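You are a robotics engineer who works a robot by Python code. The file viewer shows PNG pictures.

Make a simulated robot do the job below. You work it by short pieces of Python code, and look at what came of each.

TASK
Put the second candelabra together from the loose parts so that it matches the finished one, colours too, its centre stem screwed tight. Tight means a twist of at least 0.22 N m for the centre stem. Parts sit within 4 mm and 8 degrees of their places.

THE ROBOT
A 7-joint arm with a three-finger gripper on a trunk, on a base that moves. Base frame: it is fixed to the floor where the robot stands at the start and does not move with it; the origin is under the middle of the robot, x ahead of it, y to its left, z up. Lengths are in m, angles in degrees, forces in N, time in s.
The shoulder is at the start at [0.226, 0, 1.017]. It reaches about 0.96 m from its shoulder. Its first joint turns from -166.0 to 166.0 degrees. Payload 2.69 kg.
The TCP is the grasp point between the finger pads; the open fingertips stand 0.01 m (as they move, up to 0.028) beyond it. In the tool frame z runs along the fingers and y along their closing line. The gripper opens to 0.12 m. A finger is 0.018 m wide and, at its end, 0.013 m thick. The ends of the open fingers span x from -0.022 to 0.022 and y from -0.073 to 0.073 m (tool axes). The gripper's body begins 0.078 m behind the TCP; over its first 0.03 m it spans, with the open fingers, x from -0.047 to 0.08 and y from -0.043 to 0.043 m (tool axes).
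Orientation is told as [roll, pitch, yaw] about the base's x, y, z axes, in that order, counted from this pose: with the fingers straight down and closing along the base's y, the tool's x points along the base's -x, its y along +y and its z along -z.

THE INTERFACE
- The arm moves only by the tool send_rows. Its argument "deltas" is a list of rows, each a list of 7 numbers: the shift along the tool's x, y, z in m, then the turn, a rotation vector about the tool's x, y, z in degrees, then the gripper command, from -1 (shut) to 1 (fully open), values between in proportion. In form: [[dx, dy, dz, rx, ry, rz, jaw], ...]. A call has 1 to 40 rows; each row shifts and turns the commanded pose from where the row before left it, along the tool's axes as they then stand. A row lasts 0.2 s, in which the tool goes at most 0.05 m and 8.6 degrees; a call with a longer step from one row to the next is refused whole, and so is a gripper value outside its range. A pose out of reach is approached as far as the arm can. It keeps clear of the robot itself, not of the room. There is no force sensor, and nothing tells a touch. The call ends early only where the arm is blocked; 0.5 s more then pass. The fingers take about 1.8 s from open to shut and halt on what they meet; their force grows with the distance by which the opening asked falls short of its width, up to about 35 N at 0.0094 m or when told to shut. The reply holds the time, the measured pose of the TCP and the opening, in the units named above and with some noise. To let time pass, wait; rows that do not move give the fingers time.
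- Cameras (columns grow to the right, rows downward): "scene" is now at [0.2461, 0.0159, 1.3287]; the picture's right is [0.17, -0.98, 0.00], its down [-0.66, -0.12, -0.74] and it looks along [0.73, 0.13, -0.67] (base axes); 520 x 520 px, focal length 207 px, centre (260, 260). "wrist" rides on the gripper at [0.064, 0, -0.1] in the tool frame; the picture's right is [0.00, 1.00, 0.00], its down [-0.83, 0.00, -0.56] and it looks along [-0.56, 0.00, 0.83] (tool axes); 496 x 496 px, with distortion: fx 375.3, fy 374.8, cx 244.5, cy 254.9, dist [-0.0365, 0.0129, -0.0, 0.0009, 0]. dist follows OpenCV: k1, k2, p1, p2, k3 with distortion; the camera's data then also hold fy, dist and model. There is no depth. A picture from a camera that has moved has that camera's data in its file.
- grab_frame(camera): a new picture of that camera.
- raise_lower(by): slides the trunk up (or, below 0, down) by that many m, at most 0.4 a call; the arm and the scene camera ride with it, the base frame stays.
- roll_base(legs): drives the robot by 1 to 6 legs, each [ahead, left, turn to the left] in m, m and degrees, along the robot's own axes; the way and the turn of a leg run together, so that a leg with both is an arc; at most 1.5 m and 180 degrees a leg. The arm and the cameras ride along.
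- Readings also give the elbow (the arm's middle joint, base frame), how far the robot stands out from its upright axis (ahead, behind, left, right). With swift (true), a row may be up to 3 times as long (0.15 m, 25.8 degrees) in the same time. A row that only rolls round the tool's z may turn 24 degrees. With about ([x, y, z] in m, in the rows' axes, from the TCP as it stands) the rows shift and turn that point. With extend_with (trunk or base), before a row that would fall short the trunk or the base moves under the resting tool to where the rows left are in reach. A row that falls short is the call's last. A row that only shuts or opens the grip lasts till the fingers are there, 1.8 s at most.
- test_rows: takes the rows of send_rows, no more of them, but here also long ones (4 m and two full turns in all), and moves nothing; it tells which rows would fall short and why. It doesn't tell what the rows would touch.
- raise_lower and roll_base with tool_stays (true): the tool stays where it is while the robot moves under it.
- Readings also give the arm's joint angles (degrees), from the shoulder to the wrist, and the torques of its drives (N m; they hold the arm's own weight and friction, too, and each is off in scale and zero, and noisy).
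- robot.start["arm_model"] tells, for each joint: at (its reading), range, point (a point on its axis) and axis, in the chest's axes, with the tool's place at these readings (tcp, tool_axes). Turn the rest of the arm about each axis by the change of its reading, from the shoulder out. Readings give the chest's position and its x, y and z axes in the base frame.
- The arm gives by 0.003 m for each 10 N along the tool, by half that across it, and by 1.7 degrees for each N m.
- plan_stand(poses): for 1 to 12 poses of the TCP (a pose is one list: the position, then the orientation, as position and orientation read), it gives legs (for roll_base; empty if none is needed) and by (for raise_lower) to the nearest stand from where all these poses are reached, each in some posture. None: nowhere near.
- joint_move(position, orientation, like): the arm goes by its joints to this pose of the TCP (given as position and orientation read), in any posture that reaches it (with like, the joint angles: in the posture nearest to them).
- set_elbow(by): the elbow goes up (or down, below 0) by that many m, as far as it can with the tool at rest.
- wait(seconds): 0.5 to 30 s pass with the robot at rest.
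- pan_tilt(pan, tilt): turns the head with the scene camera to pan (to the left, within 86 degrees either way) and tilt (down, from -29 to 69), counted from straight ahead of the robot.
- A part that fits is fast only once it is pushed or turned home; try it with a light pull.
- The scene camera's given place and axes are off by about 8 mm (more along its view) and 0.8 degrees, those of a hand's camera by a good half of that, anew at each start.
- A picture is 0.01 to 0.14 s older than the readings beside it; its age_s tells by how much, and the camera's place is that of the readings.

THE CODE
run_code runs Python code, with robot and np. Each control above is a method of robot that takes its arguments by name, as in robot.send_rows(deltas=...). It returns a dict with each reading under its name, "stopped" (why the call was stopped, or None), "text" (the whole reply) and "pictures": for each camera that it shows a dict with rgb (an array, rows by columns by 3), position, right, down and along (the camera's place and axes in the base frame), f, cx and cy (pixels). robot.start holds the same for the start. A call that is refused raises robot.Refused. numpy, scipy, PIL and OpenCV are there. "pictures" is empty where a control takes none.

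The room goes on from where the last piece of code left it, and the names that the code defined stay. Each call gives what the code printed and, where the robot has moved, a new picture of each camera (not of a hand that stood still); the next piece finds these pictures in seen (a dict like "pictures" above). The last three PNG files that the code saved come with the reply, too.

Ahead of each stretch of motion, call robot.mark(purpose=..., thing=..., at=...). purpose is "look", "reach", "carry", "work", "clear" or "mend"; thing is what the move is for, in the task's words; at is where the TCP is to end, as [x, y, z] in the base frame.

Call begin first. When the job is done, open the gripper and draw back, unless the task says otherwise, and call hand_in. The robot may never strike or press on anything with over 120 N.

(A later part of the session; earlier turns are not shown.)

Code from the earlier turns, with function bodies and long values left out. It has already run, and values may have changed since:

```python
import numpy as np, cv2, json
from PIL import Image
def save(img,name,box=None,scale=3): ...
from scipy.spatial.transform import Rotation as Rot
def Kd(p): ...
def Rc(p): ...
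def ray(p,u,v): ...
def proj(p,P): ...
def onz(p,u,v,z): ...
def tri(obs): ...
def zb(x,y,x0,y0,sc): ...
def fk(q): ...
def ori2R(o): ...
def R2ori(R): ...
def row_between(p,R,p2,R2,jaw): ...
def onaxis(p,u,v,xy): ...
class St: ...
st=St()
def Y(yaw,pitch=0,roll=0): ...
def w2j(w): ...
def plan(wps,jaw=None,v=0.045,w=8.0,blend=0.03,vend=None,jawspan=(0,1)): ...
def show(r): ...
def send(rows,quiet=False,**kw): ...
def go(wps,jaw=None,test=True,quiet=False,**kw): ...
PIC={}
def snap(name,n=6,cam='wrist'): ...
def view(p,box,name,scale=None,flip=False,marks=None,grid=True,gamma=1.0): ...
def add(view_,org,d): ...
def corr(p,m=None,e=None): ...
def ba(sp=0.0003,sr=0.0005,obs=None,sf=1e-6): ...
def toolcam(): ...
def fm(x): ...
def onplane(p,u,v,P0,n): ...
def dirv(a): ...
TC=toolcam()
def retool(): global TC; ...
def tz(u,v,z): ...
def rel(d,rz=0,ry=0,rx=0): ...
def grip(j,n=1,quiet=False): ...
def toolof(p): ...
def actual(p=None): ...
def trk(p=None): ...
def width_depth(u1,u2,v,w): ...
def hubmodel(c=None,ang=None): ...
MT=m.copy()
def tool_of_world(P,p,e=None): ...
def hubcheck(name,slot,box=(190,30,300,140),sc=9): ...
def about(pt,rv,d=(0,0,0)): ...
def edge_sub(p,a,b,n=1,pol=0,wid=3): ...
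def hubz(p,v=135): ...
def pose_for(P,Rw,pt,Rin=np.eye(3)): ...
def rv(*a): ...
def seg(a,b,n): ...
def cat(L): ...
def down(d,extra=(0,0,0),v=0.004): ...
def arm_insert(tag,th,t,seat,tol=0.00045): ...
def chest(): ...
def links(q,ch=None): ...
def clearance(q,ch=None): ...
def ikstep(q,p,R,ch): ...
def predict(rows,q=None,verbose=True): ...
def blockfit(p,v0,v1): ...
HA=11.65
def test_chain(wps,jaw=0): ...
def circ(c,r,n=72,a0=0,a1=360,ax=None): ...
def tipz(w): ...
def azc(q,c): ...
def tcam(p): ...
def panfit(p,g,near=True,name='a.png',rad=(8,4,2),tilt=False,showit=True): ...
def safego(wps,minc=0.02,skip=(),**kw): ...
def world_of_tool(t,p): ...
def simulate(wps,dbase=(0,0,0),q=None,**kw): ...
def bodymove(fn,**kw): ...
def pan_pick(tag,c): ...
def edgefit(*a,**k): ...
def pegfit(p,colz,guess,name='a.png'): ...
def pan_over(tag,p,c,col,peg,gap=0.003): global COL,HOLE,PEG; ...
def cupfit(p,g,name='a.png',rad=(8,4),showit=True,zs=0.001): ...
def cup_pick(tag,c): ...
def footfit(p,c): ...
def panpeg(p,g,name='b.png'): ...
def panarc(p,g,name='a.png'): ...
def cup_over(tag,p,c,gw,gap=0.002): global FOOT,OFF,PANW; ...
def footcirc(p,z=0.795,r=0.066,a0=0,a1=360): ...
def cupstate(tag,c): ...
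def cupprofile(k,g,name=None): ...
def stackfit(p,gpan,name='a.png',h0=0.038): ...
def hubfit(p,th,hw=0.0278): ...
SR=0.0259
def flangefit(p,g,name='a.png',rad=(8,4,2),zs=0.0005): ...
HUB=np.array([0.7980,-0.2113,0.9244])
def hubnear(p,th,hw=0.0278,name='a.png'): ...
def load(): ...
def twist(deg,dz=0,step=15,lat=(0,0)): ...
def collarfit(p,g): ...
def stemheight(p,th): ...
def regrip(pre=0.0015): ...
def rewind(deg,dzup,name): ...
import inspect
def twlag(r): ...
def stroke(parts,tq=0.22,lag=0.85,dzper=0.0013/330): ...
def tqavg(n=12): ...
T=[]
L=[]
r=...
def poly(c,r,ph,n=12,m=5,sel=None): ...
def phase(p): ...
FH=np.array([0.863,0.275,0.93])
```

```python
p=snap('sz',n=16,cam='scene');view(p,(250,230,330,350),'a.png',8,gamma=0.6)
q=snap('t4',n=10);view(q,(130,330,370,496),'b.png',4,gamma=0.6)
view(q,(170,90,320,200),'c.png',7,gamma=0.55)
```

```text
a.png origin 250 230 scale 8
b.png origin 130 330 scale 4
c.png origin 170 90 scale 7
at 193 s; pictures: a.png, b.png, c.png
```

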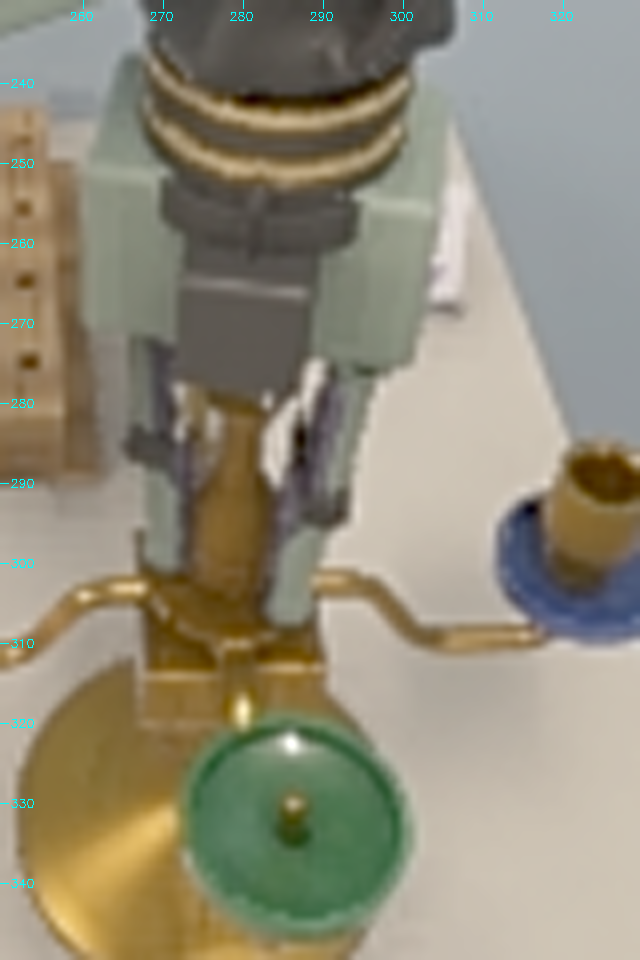

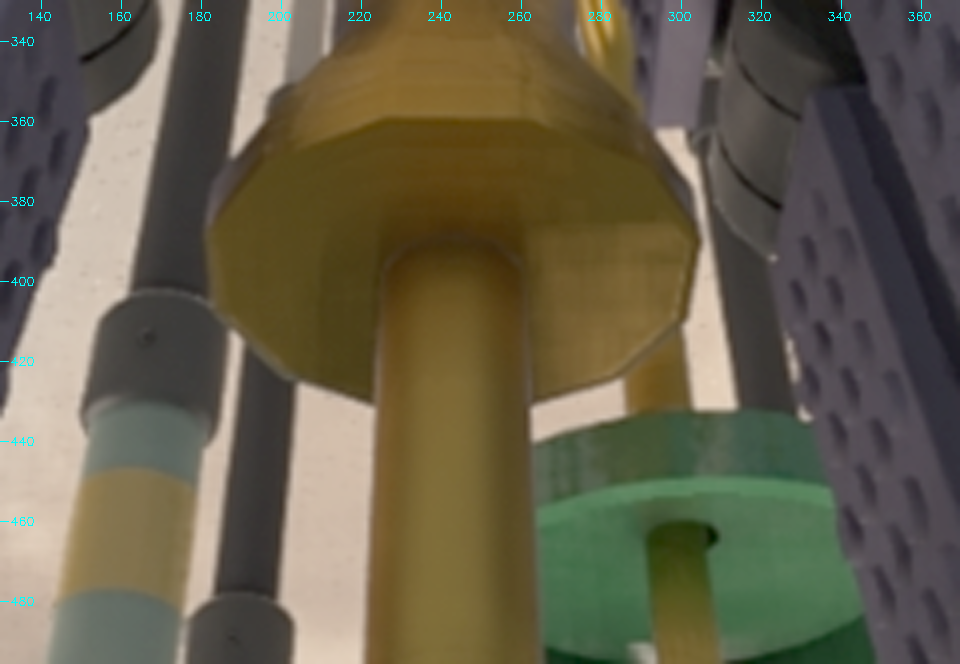

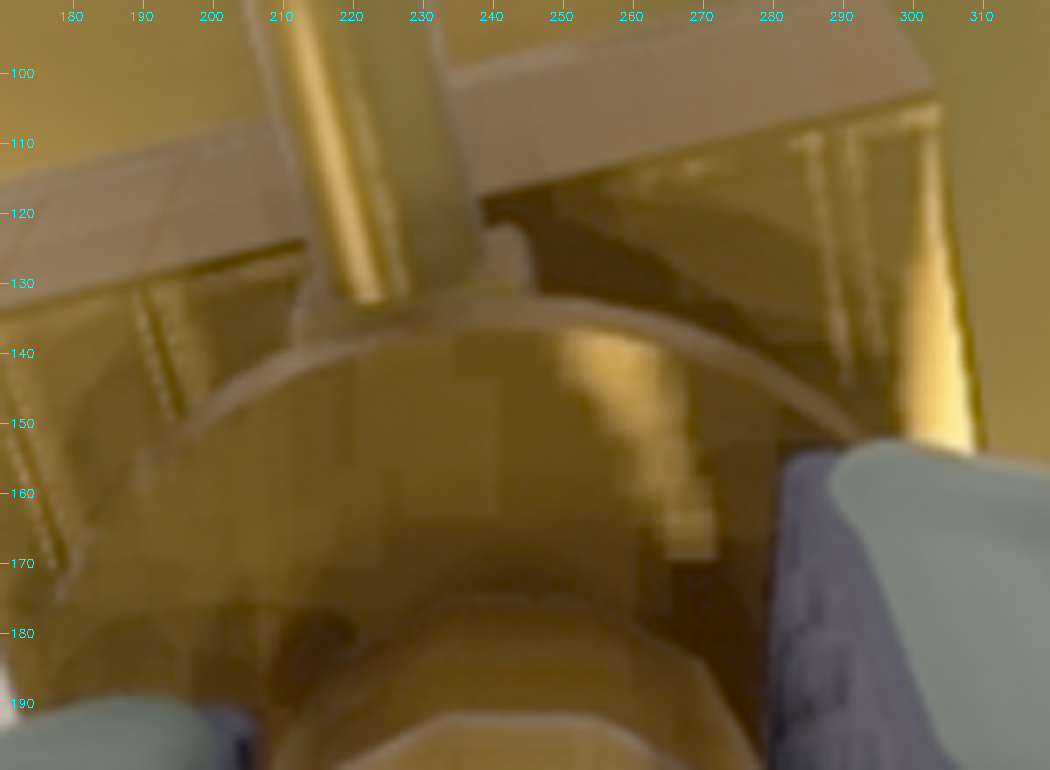

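```python
for i in range(3):
    r=twist(14,step=14);p=snap('t%d'%(5+i));print('   phase',phase(p)[:2],'width',r['width'])
hubnear(p,HA)
```

```text
yaw 163.7 z lag -0.4 flange over hub 8.2 xy lag [ 1.5 -0.2] rot lag [0.43 0.39 0.83] 0.8 tq [0.49, 14.11, -8.39, -3.0, 0.29, 0.28, 0.19] j7 134.1 None
   phase [(0.166, 45, np.float64(1.6), array([  0.8,   0.7, -55.9])), (0.19, 46, np.float64(1.8), array([  0.7,   0.7, -55.8]))] width 0.025
yaw 149.7 z lag -0.3 flange over hub 8.3 xy lag [ 1.5 -0.4] rot lag [-0.01  0.12  1.03] 1.2 tq [0.91, 13.24, -8.36, -2.27, 0.02, 0.37, 0.36] j7 146.5 None
   phase [(0.098, 41, np.float64(18.6), array([  0.3,   0.3, -55.7])), (0.116, 44, np.float64(18.5), array([  0.3,   0.3, -55.7]))] width 0.025
yaw 135.7 z lag -0.5 flange over hub 8.1 xy lag [ 0.6 -1.2] rot lag [-0.03  0.04  0.56] 0.5 tq [1.77, 13.59, -7.59, -2.09, -0.22, 0.54, 0.26] j7 160.0 None
   phase [(0.084, 44, np.float64(4.3), array([  1.1,   0.2, -55.9])), (0.09, 41, np.float64(4.3), array([  0.9,   0.2, -55.8]))] width 0.0249
hub [ 0.7992 -0.2106  0.9253] yaw dev -0.14 43 43 in tool [0.0007 0.0002 0.0385]
a.png origin 150 80 scale 5
at 195 s; pictures: scene, wrist, a.png
```

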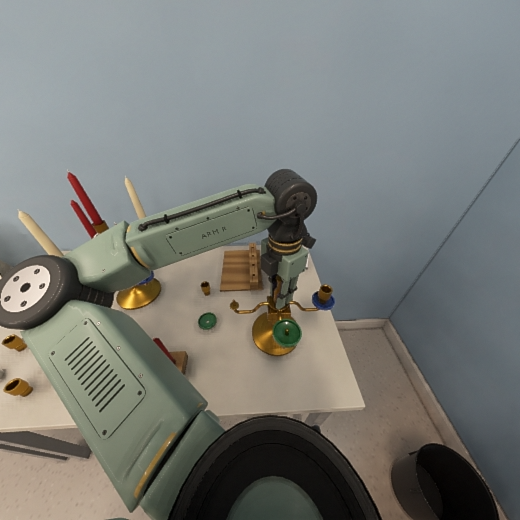

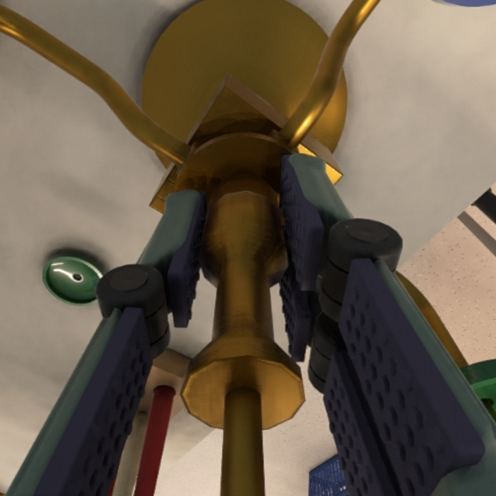

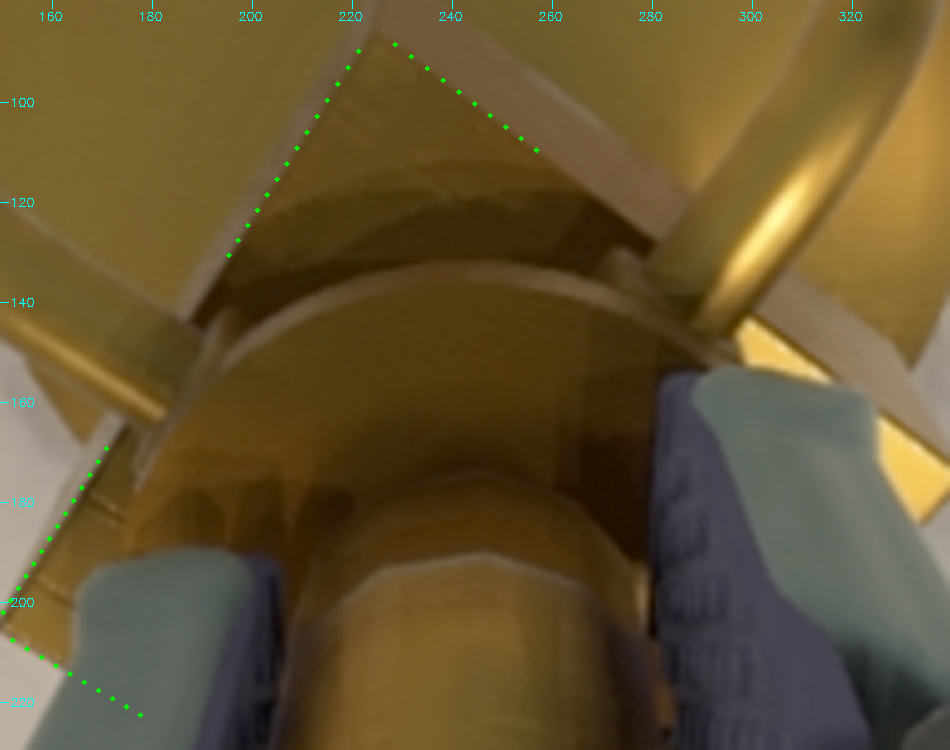

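```python
p=PIC['t7'];cf=collarfit(p,[0,0,-0.0558]);cw=world_of_tool(cf,p)
cws=np.array([world_of_tool(collarfit(PIC[k],[0,0,-0.0558]),PIC[k]) for k in ['rw4','t1','t2','t5','t6','t7']]);print(cws,cws.mean(0))
S=cws.mean(0)[:2];COLZ=cws.mean(0)[2];FT=COLZ-0.0782
TH=28
def tiltR(yaw,th): return Y(yaw)@Rot.from_rotvec([0,-th,0],degrees=True).as_matrix()
print(tiltR(-38,TH)[:,0],tiltR(-38,TH)[:,2])
def flpose(yaw,th,zc,xo=0.006):
    R=tiltR(yaw,th);return np.r_[S,zc]-R@np.array([xo,0,0.0172]),R
z0=st.p[2]-0.0172;print('tips now',z0,'flange top',FT)
y0=R2ori(st.R)[2];ya=y0+118;yb=322
wps=[flpose(ya+(yb-ya)*t,TH*t,z0+0.001,0.006*t) for t in np.linspace(0,1,9)[1:]]
pre=[[0,0,-0.001,0,0,0,w2j(0.066)]]+[[0,0,0,0,0,-118/5,w2j(0.066)]]*5
sp,sR,sj=st.p.copy(),st.R.copy(),st.jaw
for d in pre: st.p=st.p+st.R@np.array(d[:3]);st.R=st.R@Rot.from_rotvec(d[3:6],degrees=True).as_matrix();st.jaw=d[6]
rows=pre+plan(wps,w=8.0,blend=0.001)
st.p,st.R,st.jaw=sp,sR,sj
print(len(rows),robot.test_rows(deltas=rows)['text'][:300])
q=np.array(st.last['joint angles']);p_,R_=st.p.copy(),st.R.copy();ch=chest()
for k,d in enumerate(rows):
    p_=p_+R_@np.array(d[:3]);R_=R_@Rot.from_rotvec(d[3:6],degrees=True).as_matrix();q=ikstep(q,p_,R_,ch)
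    pg=R_.T@(np.r_[S,COLZ+0.022]-p_)
    print(k,q.round(0),'peg in tool',pg.round(4),[(round(c,3),a,b) for c,a,b in clearance(q)[:2]])
```

```text
[[ 0.7988 -0.2101  1.0194]
 [ 0.7988 -0.2107  1.0203]
 [ 0.8046 -0.2106  1.0217]
 [ 0.7987 -0.2115  1.0197]
 [ 0.798  -0.2111  1.0195]
 [ 0.7988 -0.2104  1.0192]] [ 0.7996 -0.2107  1.02  ]
[-0.6958  0.5436 -0.4695] [ 0.3699 -0.289  -0.8829]
tips now 0.9469999999999997 flange top 0.9417599323567509
17 every row is in reach
0 [ -68.  100.   67.  127. -112. -102.  161.] peg in tool [-0.0002 -0.0004 -0.0768] [(0.084, 'elbow', 'cand1'), (0.089, 'elbow', 'cand2')]
1 [ -70.  103.   68.  127. -114.  -98.  139.] peg in tool [-0.0001 -0.0005 -0.0768] [(0.099, 'hand', 'frontpan'), (0.099, 'hand', 'back')]
2 [ -71.  107.   70.  127. -116.  -95.  117.] peg in tool [ 0.0001 -0.0005 -0.0768] [(0.099, 'hand', 'frontpan'), (0.099, 'hand', 'back')]
3 [ -73.  111.   72.  127. -118.  -91.   95.] peg in tool [ 0.0003 -0.0004 -0.0768] [(0.099, 'hand', 'frontpan'), (0.099, 'hand', 'back')]
4 [ -74.  116.   73.  127. -120.  -87.   74.] peg in tool [ 0.0004 -0.0002 -0.0768] [(0.099, 'hand', 'frontpan'), (0.099, 'hand', 'back')]
5 [ -76.  120.   75.  127. -123.  -83.   53.] peg in tool [ 0.0005 -0.     -0.0768] [(0.099, 'hand', 'frontpan'), (0.099, 'hand', 'back')]
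6 [ -76.  120.   75.  127. -124.  -82.   50.] peg in tool [-0.0017  0.0001 -0.0767] [(0.098, 'hand', 'back'), (0.099, 'hand', 'frontpan')]
7 [ -78.  120.   75.  127. -125.  -80.   46.] peg in tool [-0.006   0.0001 -0.0765] [(0.096, 'hand', 'back'), (0.1, 'hand', 'frontpan')]
8 [ -80.  119.   75.  127. -127.  -78.   41.] peg in tool [-0.0099  0.     -0.0761] [(0.096, 'hand', 'back'), (0.1, 'hand', 'frontpan')]
9 [ -82.  119.   75.  128. -128.  -75.   36.] peg in tool [-0.0139  0.0001 -0.0754] [(0.098, 'hand', 'back'), (0.099, 'hand', 'frontpan')]
10 [ -85.  119.   74.  129. -128.  -72.   31.] peg in tool [-0.0178  0.0001 -0.0745] [(0.097, 'hand', 'frontpan'), (0.099, 'hand', 'front')]
11 [ -88.  119.   74.  131. -128.  -69.   25.] peg in tool [-0.0216  0.0001 -0.0734] [(0.094, 'hand', 'frontpan'), (0.096, 'hand', 'front')]
12 [ -91.  119.   73.  132. -128.  -65.   20.] peg in tool [-0.0254  0.0001 -0.0721] [(0.091, 'hand', 'frontpan'), (0.092, 'hand', 'front')]
13 [ -94.  119.   73.  135. -128.  -60.   14.] peg in tool [-0.0292  0.     -0.0705] [(0.086, 'hand', 'frontpan'), (0.087, 'hand', 'front')]
14 [ -97.  120.   72.  137. -126.  -56.    7.] peg in tool [-0.0328  0.0001 -0.0688] [(0.08, 'hand', 'frontpan'), (0.081, 'hand', 'front')]
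15 [-100.  122.   71.  140. -125.  -50.    0.] peg in tool [-0.0364  0.0001 -0.0668] [(0.074, 'hand', 'frontpan'), (0.074, 'hand', 'front')]
16 [-102.  123.   70.  142. -124.  -48.   -4.] peg in tool [-0.0381 -0.     -0.0658] [(0.07, 'hand', 'front'), (0.07, 'hand', 'frontpan')]
at 195 s; pictures: scene, wrist
```

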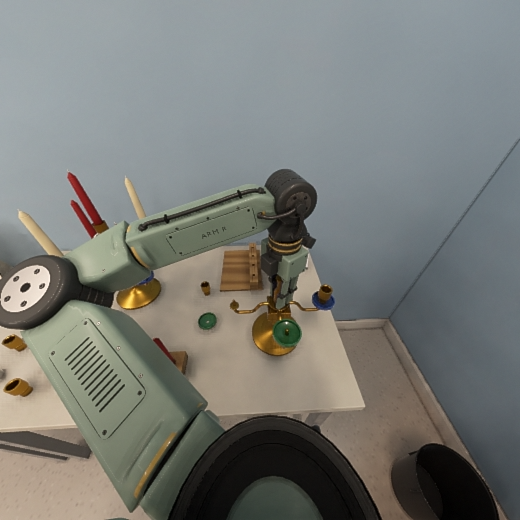

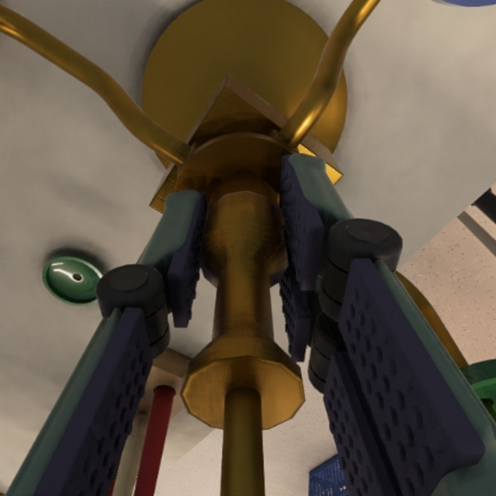

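```python
S=np.array([0.7987,-0.2106]);COLZ=1.0196;FT=COLZ-0.0782
robot.mark(purpose='reach',thing='centre stem',at=[float(x) for x in flpose(322,TH,FT-0.004)[0]])
send([[0,0,0,0,0,0,w2j(0.036)]],quiet=True)
pre=[[0,0,-0.002,0,0,0,w2j(0.066)]]+[[0,0,0,0,0,-118/5,w2j(0.066)]]*5
wps=[flpose(ya+(yb-ya)*t,TH*t,z0+0.002-0.002*t,0.006*t) for t in np.linspace(0,1,9)[1:]]
sp,sR,sj=st.p.copy(),st.R.copy(),st.jaw
for d in pre: st.p=st.p+st.R@np.array(d[:3]);st.R=st.R@Rot.from_rotvec(d[3:6],degrees=True).as_matrix();st.jaw=d[6]
rows=pre+plan(wps,w=8.0,blend=0.001)
st.p,st.R,st.jaw=sp,sR,sj
send(rows);p=snap('f0');trk(p);q=corr(p)
fl=[circ([*S,z],SR,60)[0] for z in (FT,FT-0.0052)]
view(p,(110,80,380,330),'a.png',4,gamma=0.6,marks=[(proj(q,fl[0]),(255,0,0)),(proj(q,fl[1][::2]),(0,0,255))])
```

```text
t 199.5 pos [0.7946, -0.2068, 0.9646] ori [-0.5, -28.1, -37.5] w 0.0655 stopped None
  err mm [-1.9  2.1 -0.4] q [-96.4, 106.8, 67.2, 142.2, -112.4, -62.2, -13.0] elbow [0.4482, 0.1146, 1.1567] chest [0.3546, -0.2267, 1.0385] tq [0.34, 11.54, -7.18, -3.9, 0.14, 0.66, -0.05]
actual [ 0.7949 -0.2077  0.9643] track err (tool axes) mm [ 2.1  -0.04 -0.36] deg [ 0.3  -0.22 -0.26]
a.png origin 110 80 scale 4
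at 199 s; pictures: scene, wrist, a.png
```

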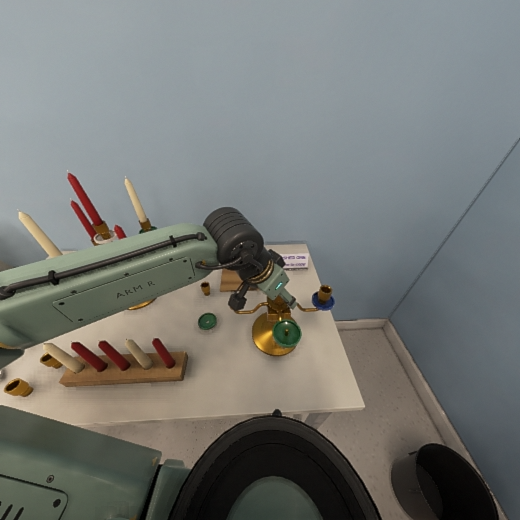

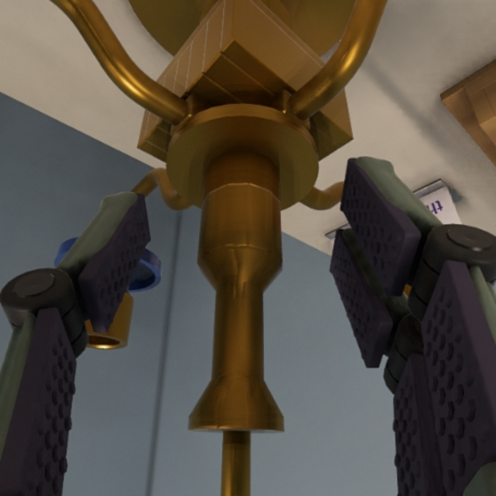

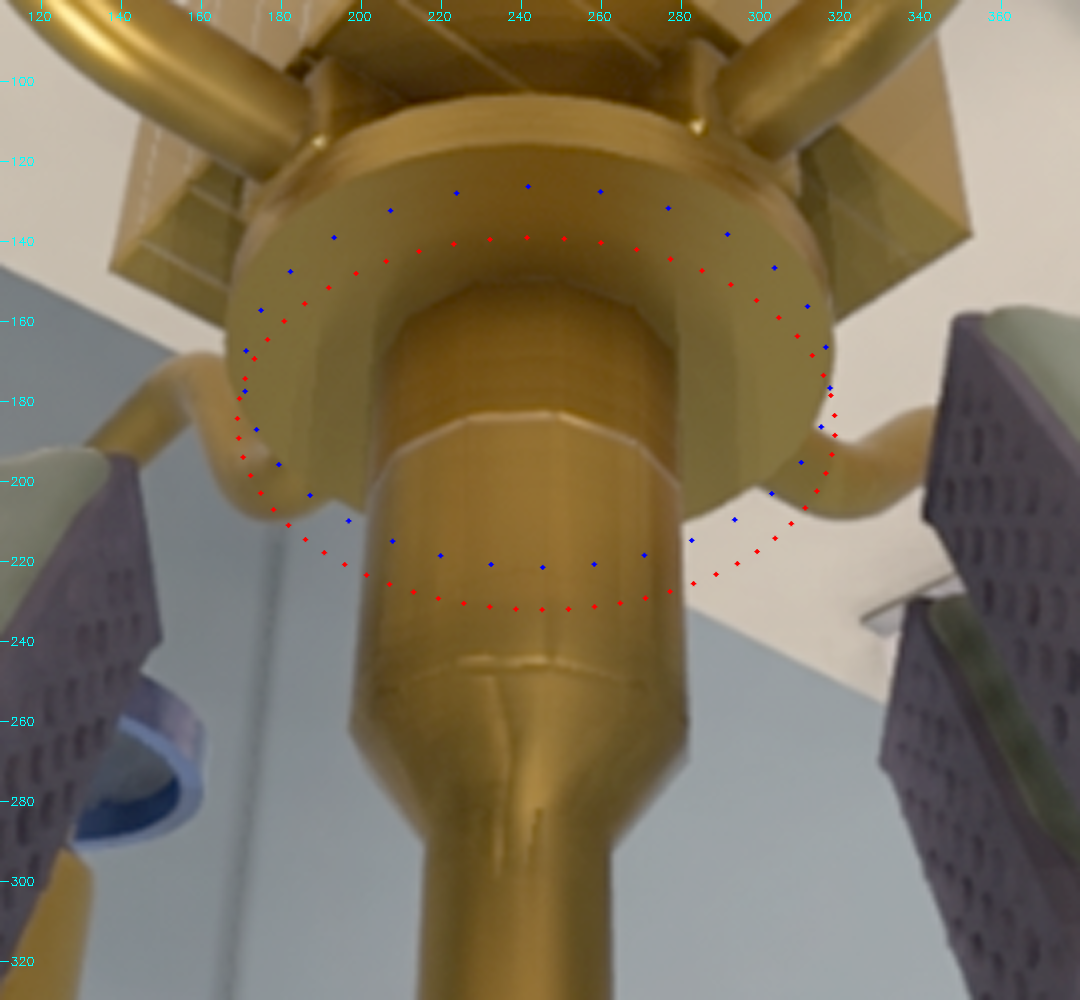

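```python
p=PIC['f0'];q=corr(p);print(q['position'],p['position'],p['age_s'])
hw=0.0278
def hubbox(c,z):
    cs=[np.r_[c[:2],z]+hw*(a*dirv(HA)+b*dirv(HA+90)) for a,b in[(1,1),(-1,1),(-1,-1),(1,-1),(1,1)]]
    return np.vstack([np.linspace(a,b,10) for a,b in zip(cs[:-1],cs[1:])])
view(p,(100,0,390,496),'a.png',3,gamma=0.6,marks=[(proj(q,hubbox(S,HUB[2])),(0,255,0)),(proj(q,circ([*S,COLZ],0.0118,24)[0]),(255,0,0)),(proj(q,circ([*S,FT],SR,40)[0]),(255,0,0))])
az=azc(q,[*S,0.93])
x,inf=edgefit(q,lambda y:cat([circ(y[:3],SR,60,az-150,az+150),circ(y[:3]-[0,0,y[3]],SR,30,az-50,az+50)]),[*S,FT-0.0095,0.005],rad=(8,4,2))
print(x,inf['n'],inf['inl'],inf['med'])
view(p,(110,80,380,330),'b.png',4,gamma=0.6,marks=[(inf['uv'],(255,0,0))])
```

```text
[ 0.7151 -0.1452  1.0223] [ 0.7134 -0.1441  1.021 ] 0.031
a.png origin 100 0 scale 3
[ 0.794  -0.2078  0.9377  0.005 ] 76 71 0.1513453007105075
b.png origin 110 80 scale 4
at 199 s; pictures: a.png, b.png
```

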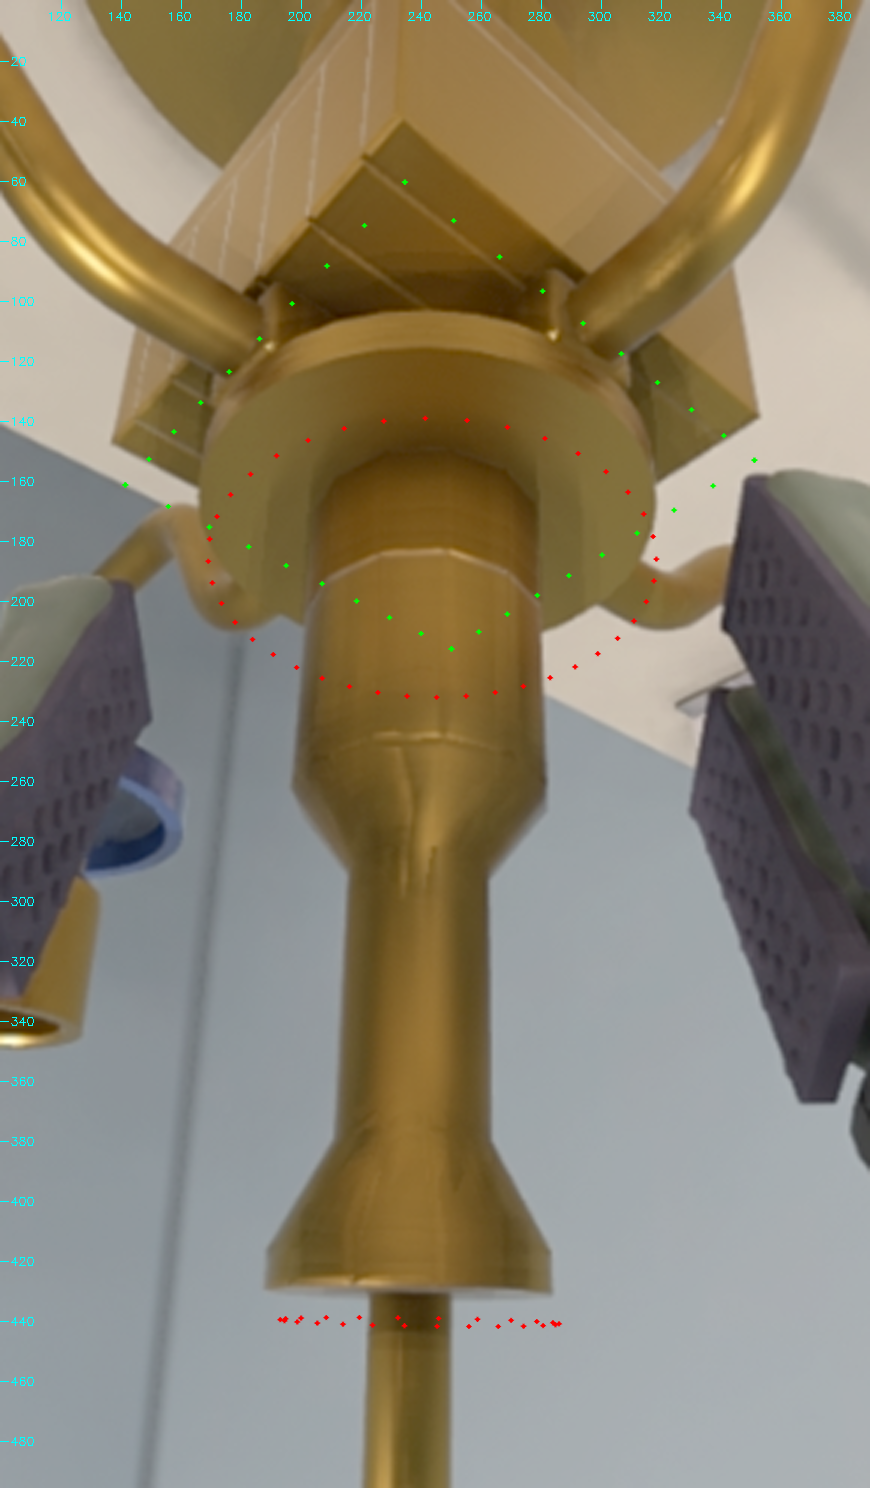

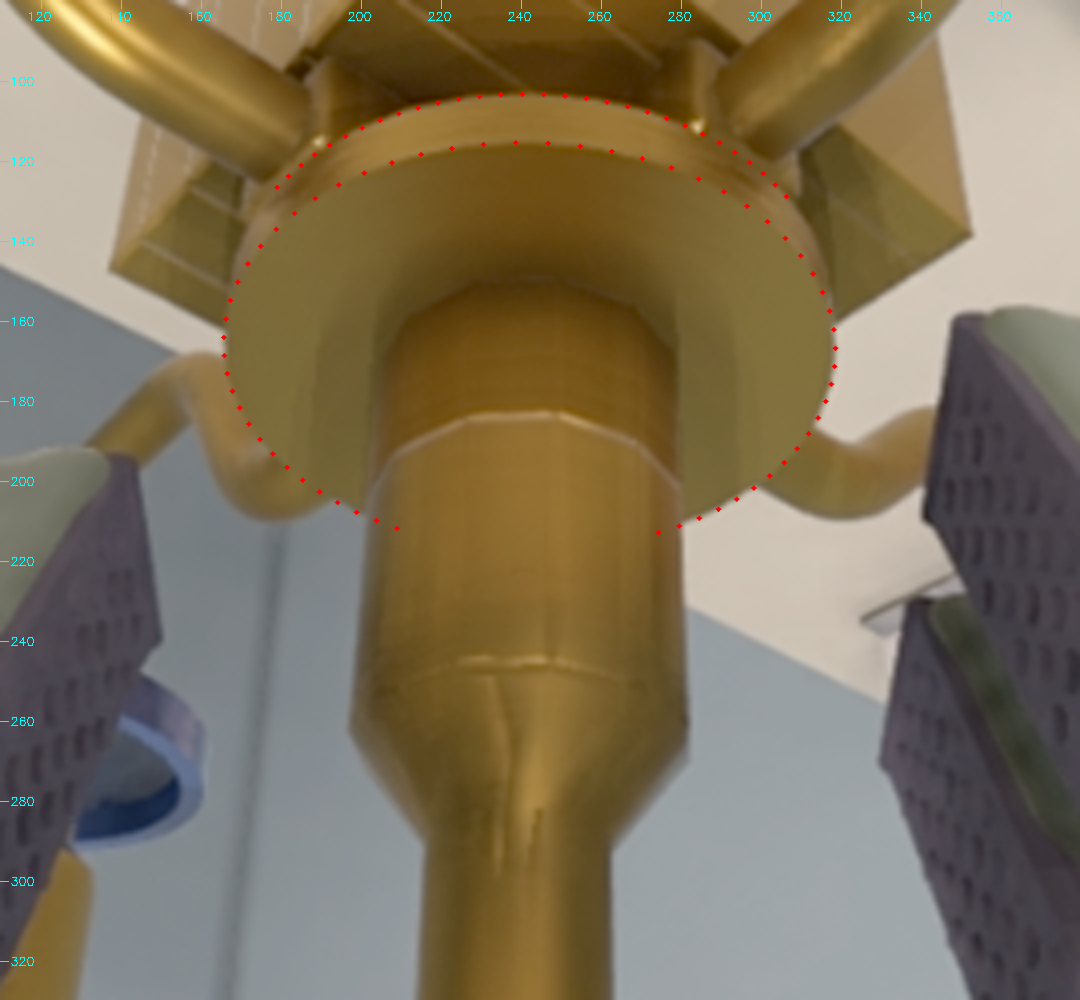

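```python
A=PIC['sz'];B=snap('sz2',n=16,cam='scene')
def shift(A,B,box):
    x0,y0,x1,y1=box;a=A['rgb'].astype(np.float32).mean(2);b=B['rgb'].astype(np.float32).mean(2)
    W=np.eye(2,3,dtype=np.float32);W[0,2]=x0;W[1,2]=y0
    try: cc,W=cv2.findTransformECC(a[y0:y1,x0:x1],b,W,cv2.MOTION_TRANSLATION,(3,100,1e-6),None,1)
    except Exception as e: return None
    return round(cc,3),(W[0,2]-x0).round(2),(W[1,2]-y0).round(2)
for nm,box in dict(green1=(194,310,220,334),cupC=(197,279,215,299),corner=(345,395,372,415),frontpan=(270,322,304,352),base=(248,330,275,358),rightpan=(314,283,338,313),block=(160,345,192,385)).items(): print(nm,shift(A,B,box))
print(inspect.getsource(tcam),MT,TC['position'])
Image.fromarray(np.hstack([cv2.resize(P['rgb'][240:370,190:345],None,fx=5,fy=5,interpolation=cv2.INTER_CUBIC) for P in(A,B)])).save('a.png')
```

```text
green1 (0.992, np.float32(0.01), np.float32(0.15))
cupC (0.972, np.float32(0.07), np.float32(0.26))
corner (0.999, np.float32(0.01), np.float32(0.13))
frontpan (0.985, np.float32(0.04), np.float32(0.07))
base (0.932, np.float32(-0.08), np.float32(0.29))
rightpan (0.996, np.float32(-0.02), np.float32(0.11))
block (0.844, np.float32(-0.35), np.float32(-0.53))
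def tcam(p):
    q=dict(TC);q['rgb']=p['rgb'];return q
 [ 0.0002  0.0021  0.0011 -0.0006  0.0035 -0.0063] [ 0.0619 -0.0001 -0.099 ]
at 199 s; pictures: a.png
```

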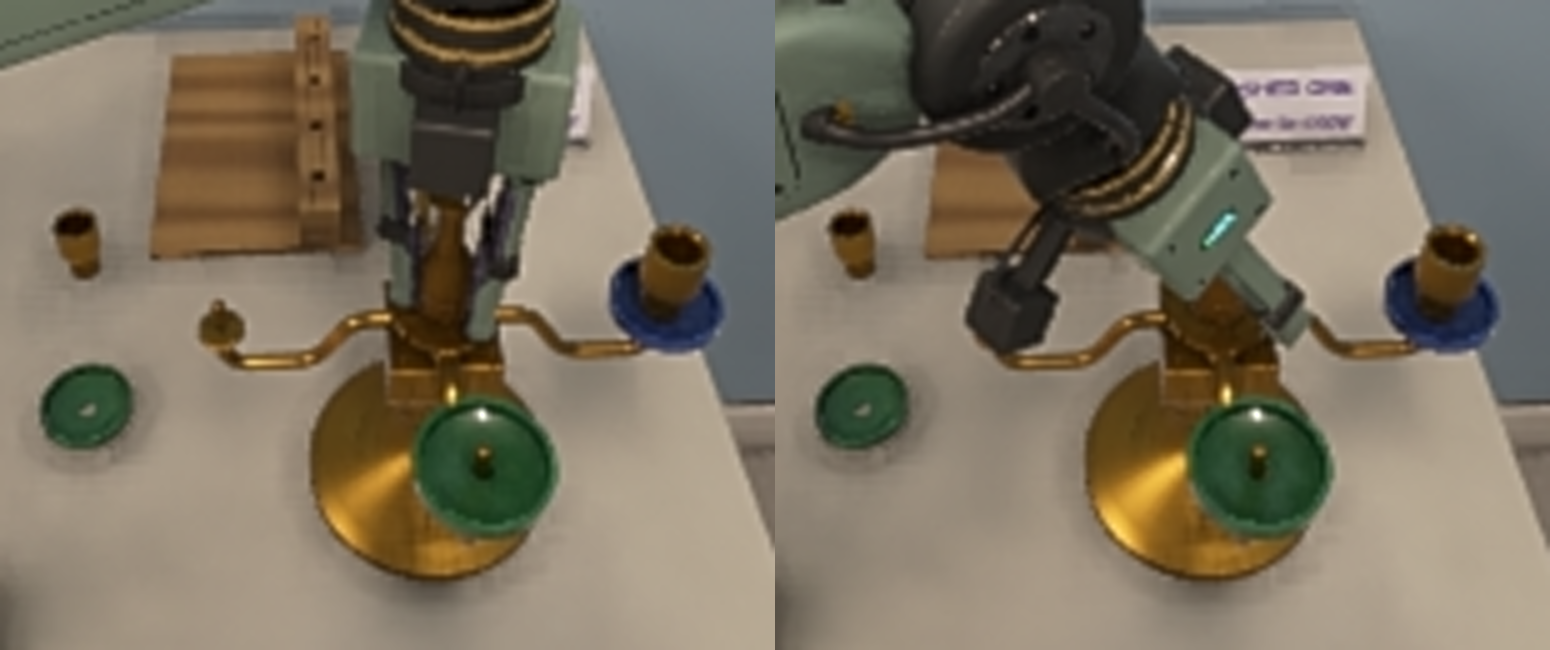

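```python
for k in ['t7','rw4','t1']:
    p=PIC[k];q=tcam(p)
    x,inf=edgefit(q,lambda y:cat([circ(y[:3],SR,60,-75,40),circ(y[:3]+[0,0,0.005],SR,30,-45,40)]),[0.0005,0,0.0235],rad=(5,3,2))
    x2,inf=edgefit(q,lambda y:cat([circ([0.0005,y[1],y[2]],y[0],60,-75,40),circ([0.0005,y[1],y[2]+0.005],y[0],30,-45,40)]),[SR,0,0.0235],rad=(5,3,2))
    print(k,'flange top in tool',x*1e3,'x fixed: R,y,z',x2*1e3,inf['inl'],inf['med'],'world z',world_of_tool(x,p)[2],world_of_tool([0,0,x2[2]],p)[2])
    if k=='rw4': view(p,(150,80,340,280),'b.png',5,gamma=0.6,marks=[(inf['uv'],(255,0,0))])
p=PIC['f0'];q=corr(p);az=azc(q,[*S,0.93])
def hubm(c,yaw=0):
    u=dirv(HA+yaw);v=dirv(HA+90+yaw);c=np.array(c)
    return cat([seg(c-hw*u+0.009*v,c-hw*u+0.026*v,10),seg(c-hw*u-0.015*v,c-hw*u-0.026*v,6),seg(c+hw*v-0.009*u,c+hw*v-0.026*u,10),seg(c+hw*v+0.015*u,c+hw*v+0.026*u,6),seg(c-hw*v-0.026*u,c-hw*v-0.015*u,8),seg(c+hw*u+0.026*v,c+hw*u+0.015*v,8)])
x,inf=edgefit(q,lambda y:hubm(y[:3],y[3]*1e3),[0.794,-0.2078,0.9240,0],rad=(8,4,2));print('hub',x,inf['n'],inf['inl'],inf['med'])
view(p,(110,10,380,260),'a.png',4,gamma=0.6,marks=[(inf['uv'],(255,0,0))])
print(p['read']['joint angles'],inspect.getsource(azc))
```

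```text
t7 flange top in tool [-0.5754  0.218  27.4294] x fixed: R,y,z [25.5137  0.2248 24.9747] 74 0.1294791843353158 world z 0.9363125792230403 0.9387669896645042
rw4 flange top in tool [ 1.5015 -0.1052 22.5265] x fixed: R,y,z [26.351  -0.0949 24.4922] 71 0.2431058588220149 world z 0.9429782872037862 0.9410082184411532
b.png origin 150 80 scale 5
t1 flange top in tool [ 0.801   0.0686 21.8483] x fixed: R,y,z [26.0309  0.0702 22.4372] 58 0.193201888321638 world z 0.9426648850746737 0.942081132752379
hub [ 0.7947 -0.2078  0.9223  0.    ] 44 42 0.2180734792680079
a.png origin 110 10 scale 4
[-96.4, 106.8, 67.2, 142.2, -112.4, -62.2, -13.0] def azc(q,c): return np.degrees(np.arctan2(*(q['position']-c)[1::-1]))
at 199 s; pictures: b.png, a.png
```

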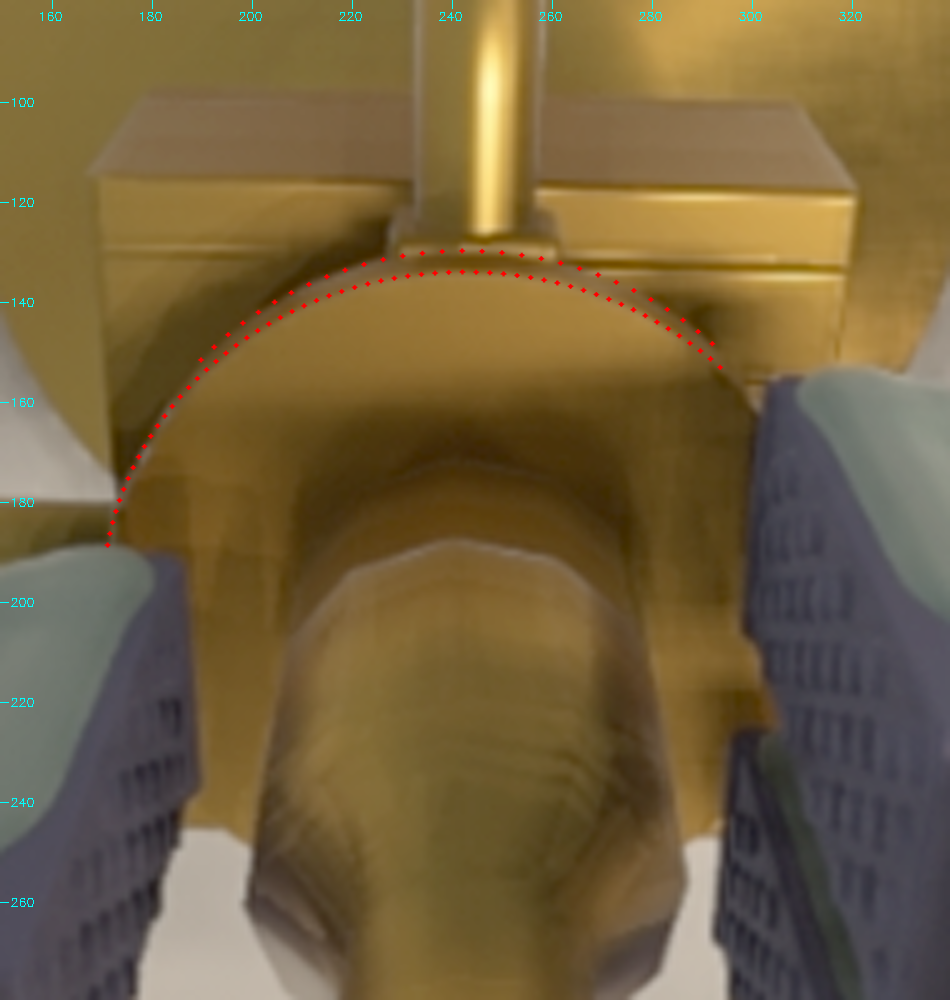

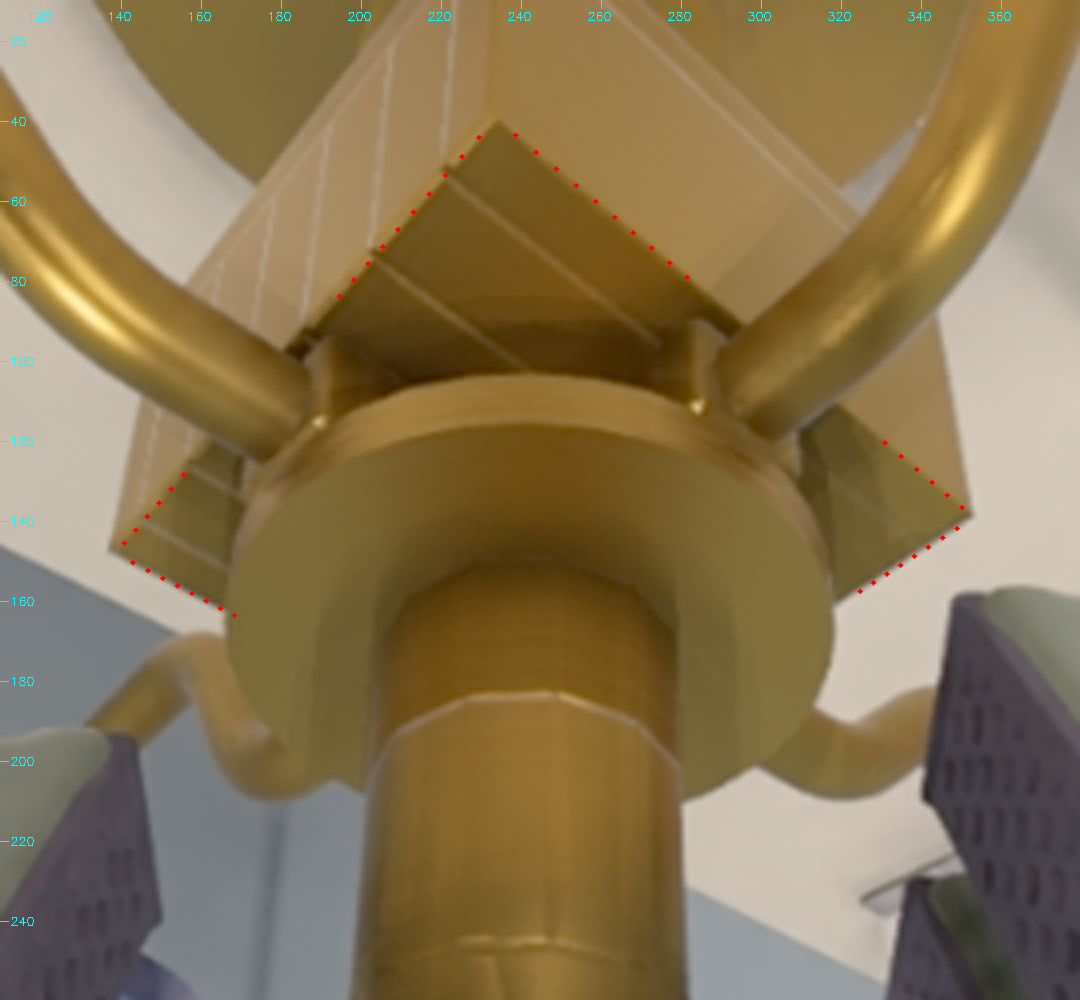

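```python
p=PIC['f0'];q=tcam(p);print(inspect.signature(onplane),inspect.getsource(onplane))
def ony(u,v,y):
    n=cv2.undistortPoints(np.array([[[u,v]]],float),np.array([[q['f'],0,q['cx']],[0,q['fy'],q['cy']],[0,0,1]]),np.array(q['dist'],float))[0,0]
    d=np.array(q['right'])*n[0]+np.array(q['down'])*n[1]+np.array(q['along']);o=np.array(q['position'])
    return ((o+d*(y-o[1])/d[1])*1e3).round(1)
for u,v,y in [(348.5,158.5,1),(341,209,1),(337,231,1),(330,270,1),(144,194,-1),(150.5,240,-1)]: print(u,v,ony(u,v,y*0.0328))
FW=np.array([0.794,-0.2078,0.9377]);print(tool_of_world(FW,p)*1e3)
view(p,(310,140,400,300),'a.png',6,gamma=0.5);view(p,(90,170,180,330),'b.png',6,gamma=0.5)
```

```text
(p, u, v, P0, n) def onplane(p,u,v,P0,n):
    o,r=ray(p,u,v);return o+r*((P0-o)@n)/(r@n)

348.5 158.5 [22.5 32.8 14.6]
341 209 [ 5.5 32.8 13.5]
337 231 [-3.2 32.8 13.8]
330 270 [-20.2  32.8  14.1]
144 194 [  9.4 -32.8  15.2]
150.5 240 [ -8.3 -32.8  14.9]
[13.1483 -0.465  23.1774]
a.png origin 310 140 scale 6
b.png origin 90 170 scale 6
at 199 s; pictures: a.png, b.png
```

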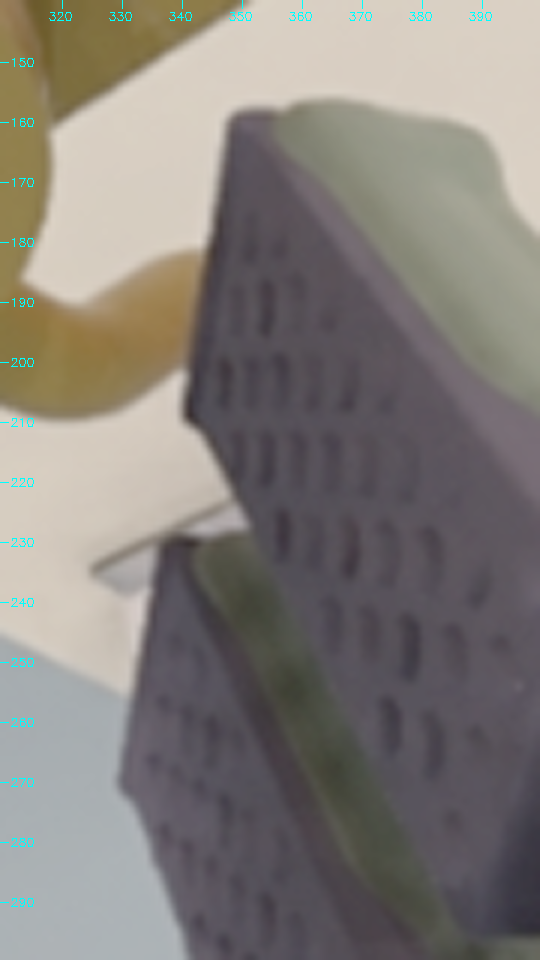

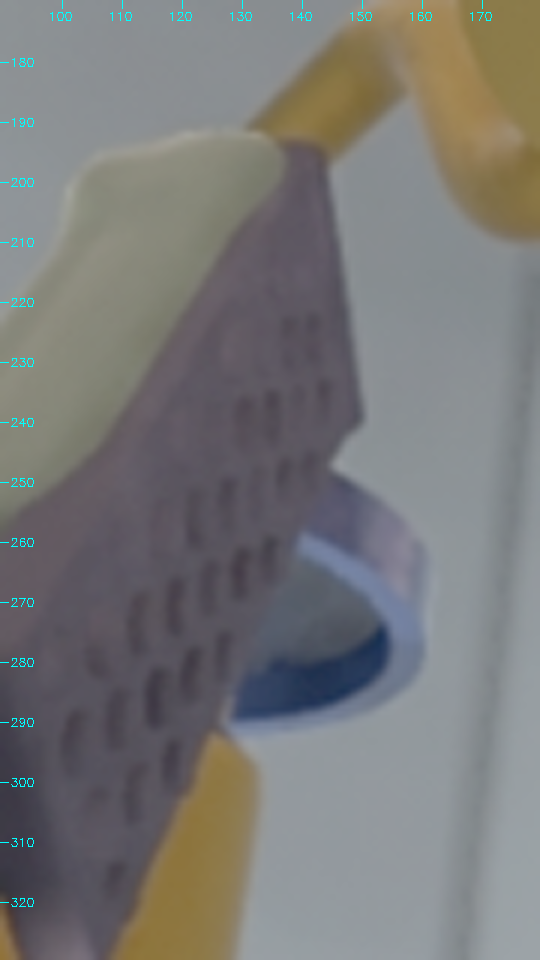

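```python
ft=tool_of_world(FW,PIC['f0']);Fc=st.p+st.R@ft   # flange top in the commanded frame
R2=tiltR(322,31);p2=Fc-R2@np.array([0.0044,-0.0002,0.0131]);print(p2,p2-st.p)
go([(p2,R2)],jaw=w2j(0.058),v=0.006)
def flfit(p,g,name='a.png'):
    q=corr(p);gw=world_of_tool(g,p);az=azc(q,gw)
    x,inf=edgefit(q,lambda y:cat([circ(y[:3],SR,40,az-70,az+70),circ(y[:3],SR,8,az-140,az-120),circ(y[:3],SR,8,az+120,az+140),circ(y[:3]-[0,0,0.005],SR,30,az-50,az+50)]),gw,rad=(7,4,2))
    t=tool_of_world(x,p);print('flange',x,'tool',t*1e3,inf['n'],inf['inl']);u=inf['uv']
    h,i2=edgefit(q,lambda y:hubm(y[:3],y[3]*1e3),[x[0],x[1],x[2]-0.0154,0],rad=(6,4,2));print('hub',h[:3],'yaw dev %.2f'%(h[3]*1e3),i2['n'],i2['inl'])
    view(p,(110,40,390,300),name,4,gamma=0.6,marks=[(u[::2],(255,0,0)),(i2['uv'][::2],(0,255,0))]);return t
p=snap('f1');trk(p);t=flfit(p,np.array([0.0044,0,0.0131]))
```

```text
[ 0.7934 -0.2068  0.9519] [-0.0031  0.0021 -0.0131]
t 200.7 pos [0.7912, -0.2046, 0.9516] ori [-0.3, -31.0, -37.7] w 0.0578 stopped None
  err mm [-2.2  2.2 -0.3] q [-99.2, 105.1, 69.1, 144.7, -109.5, -58.9, -12.2] elbow [0.4298, 0.1163, 1.1431] chest [0.3552, -0.229, 1.0359] tq [-0.03, 10.94, -6.98, -3.1, 0.23, 0.82, 0.1]
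actual [ 0.7903 -0.2056  0.9503] track err (tool axes) mm [ 3.5  -0.95 -0.32] deg [ 0.16  0.04 -0.23]
flange [ 0.7923 -0.2084  0.9367] tool [ 4.2343 -0.9083 13.377 ] 75 70
hub [ 0.7928 -0.2084  0.9217] yaw dev -0.19 41 35
a.png origin 110 40 scale 4
at 201 s; pictures: scene, wrist, a.png
```

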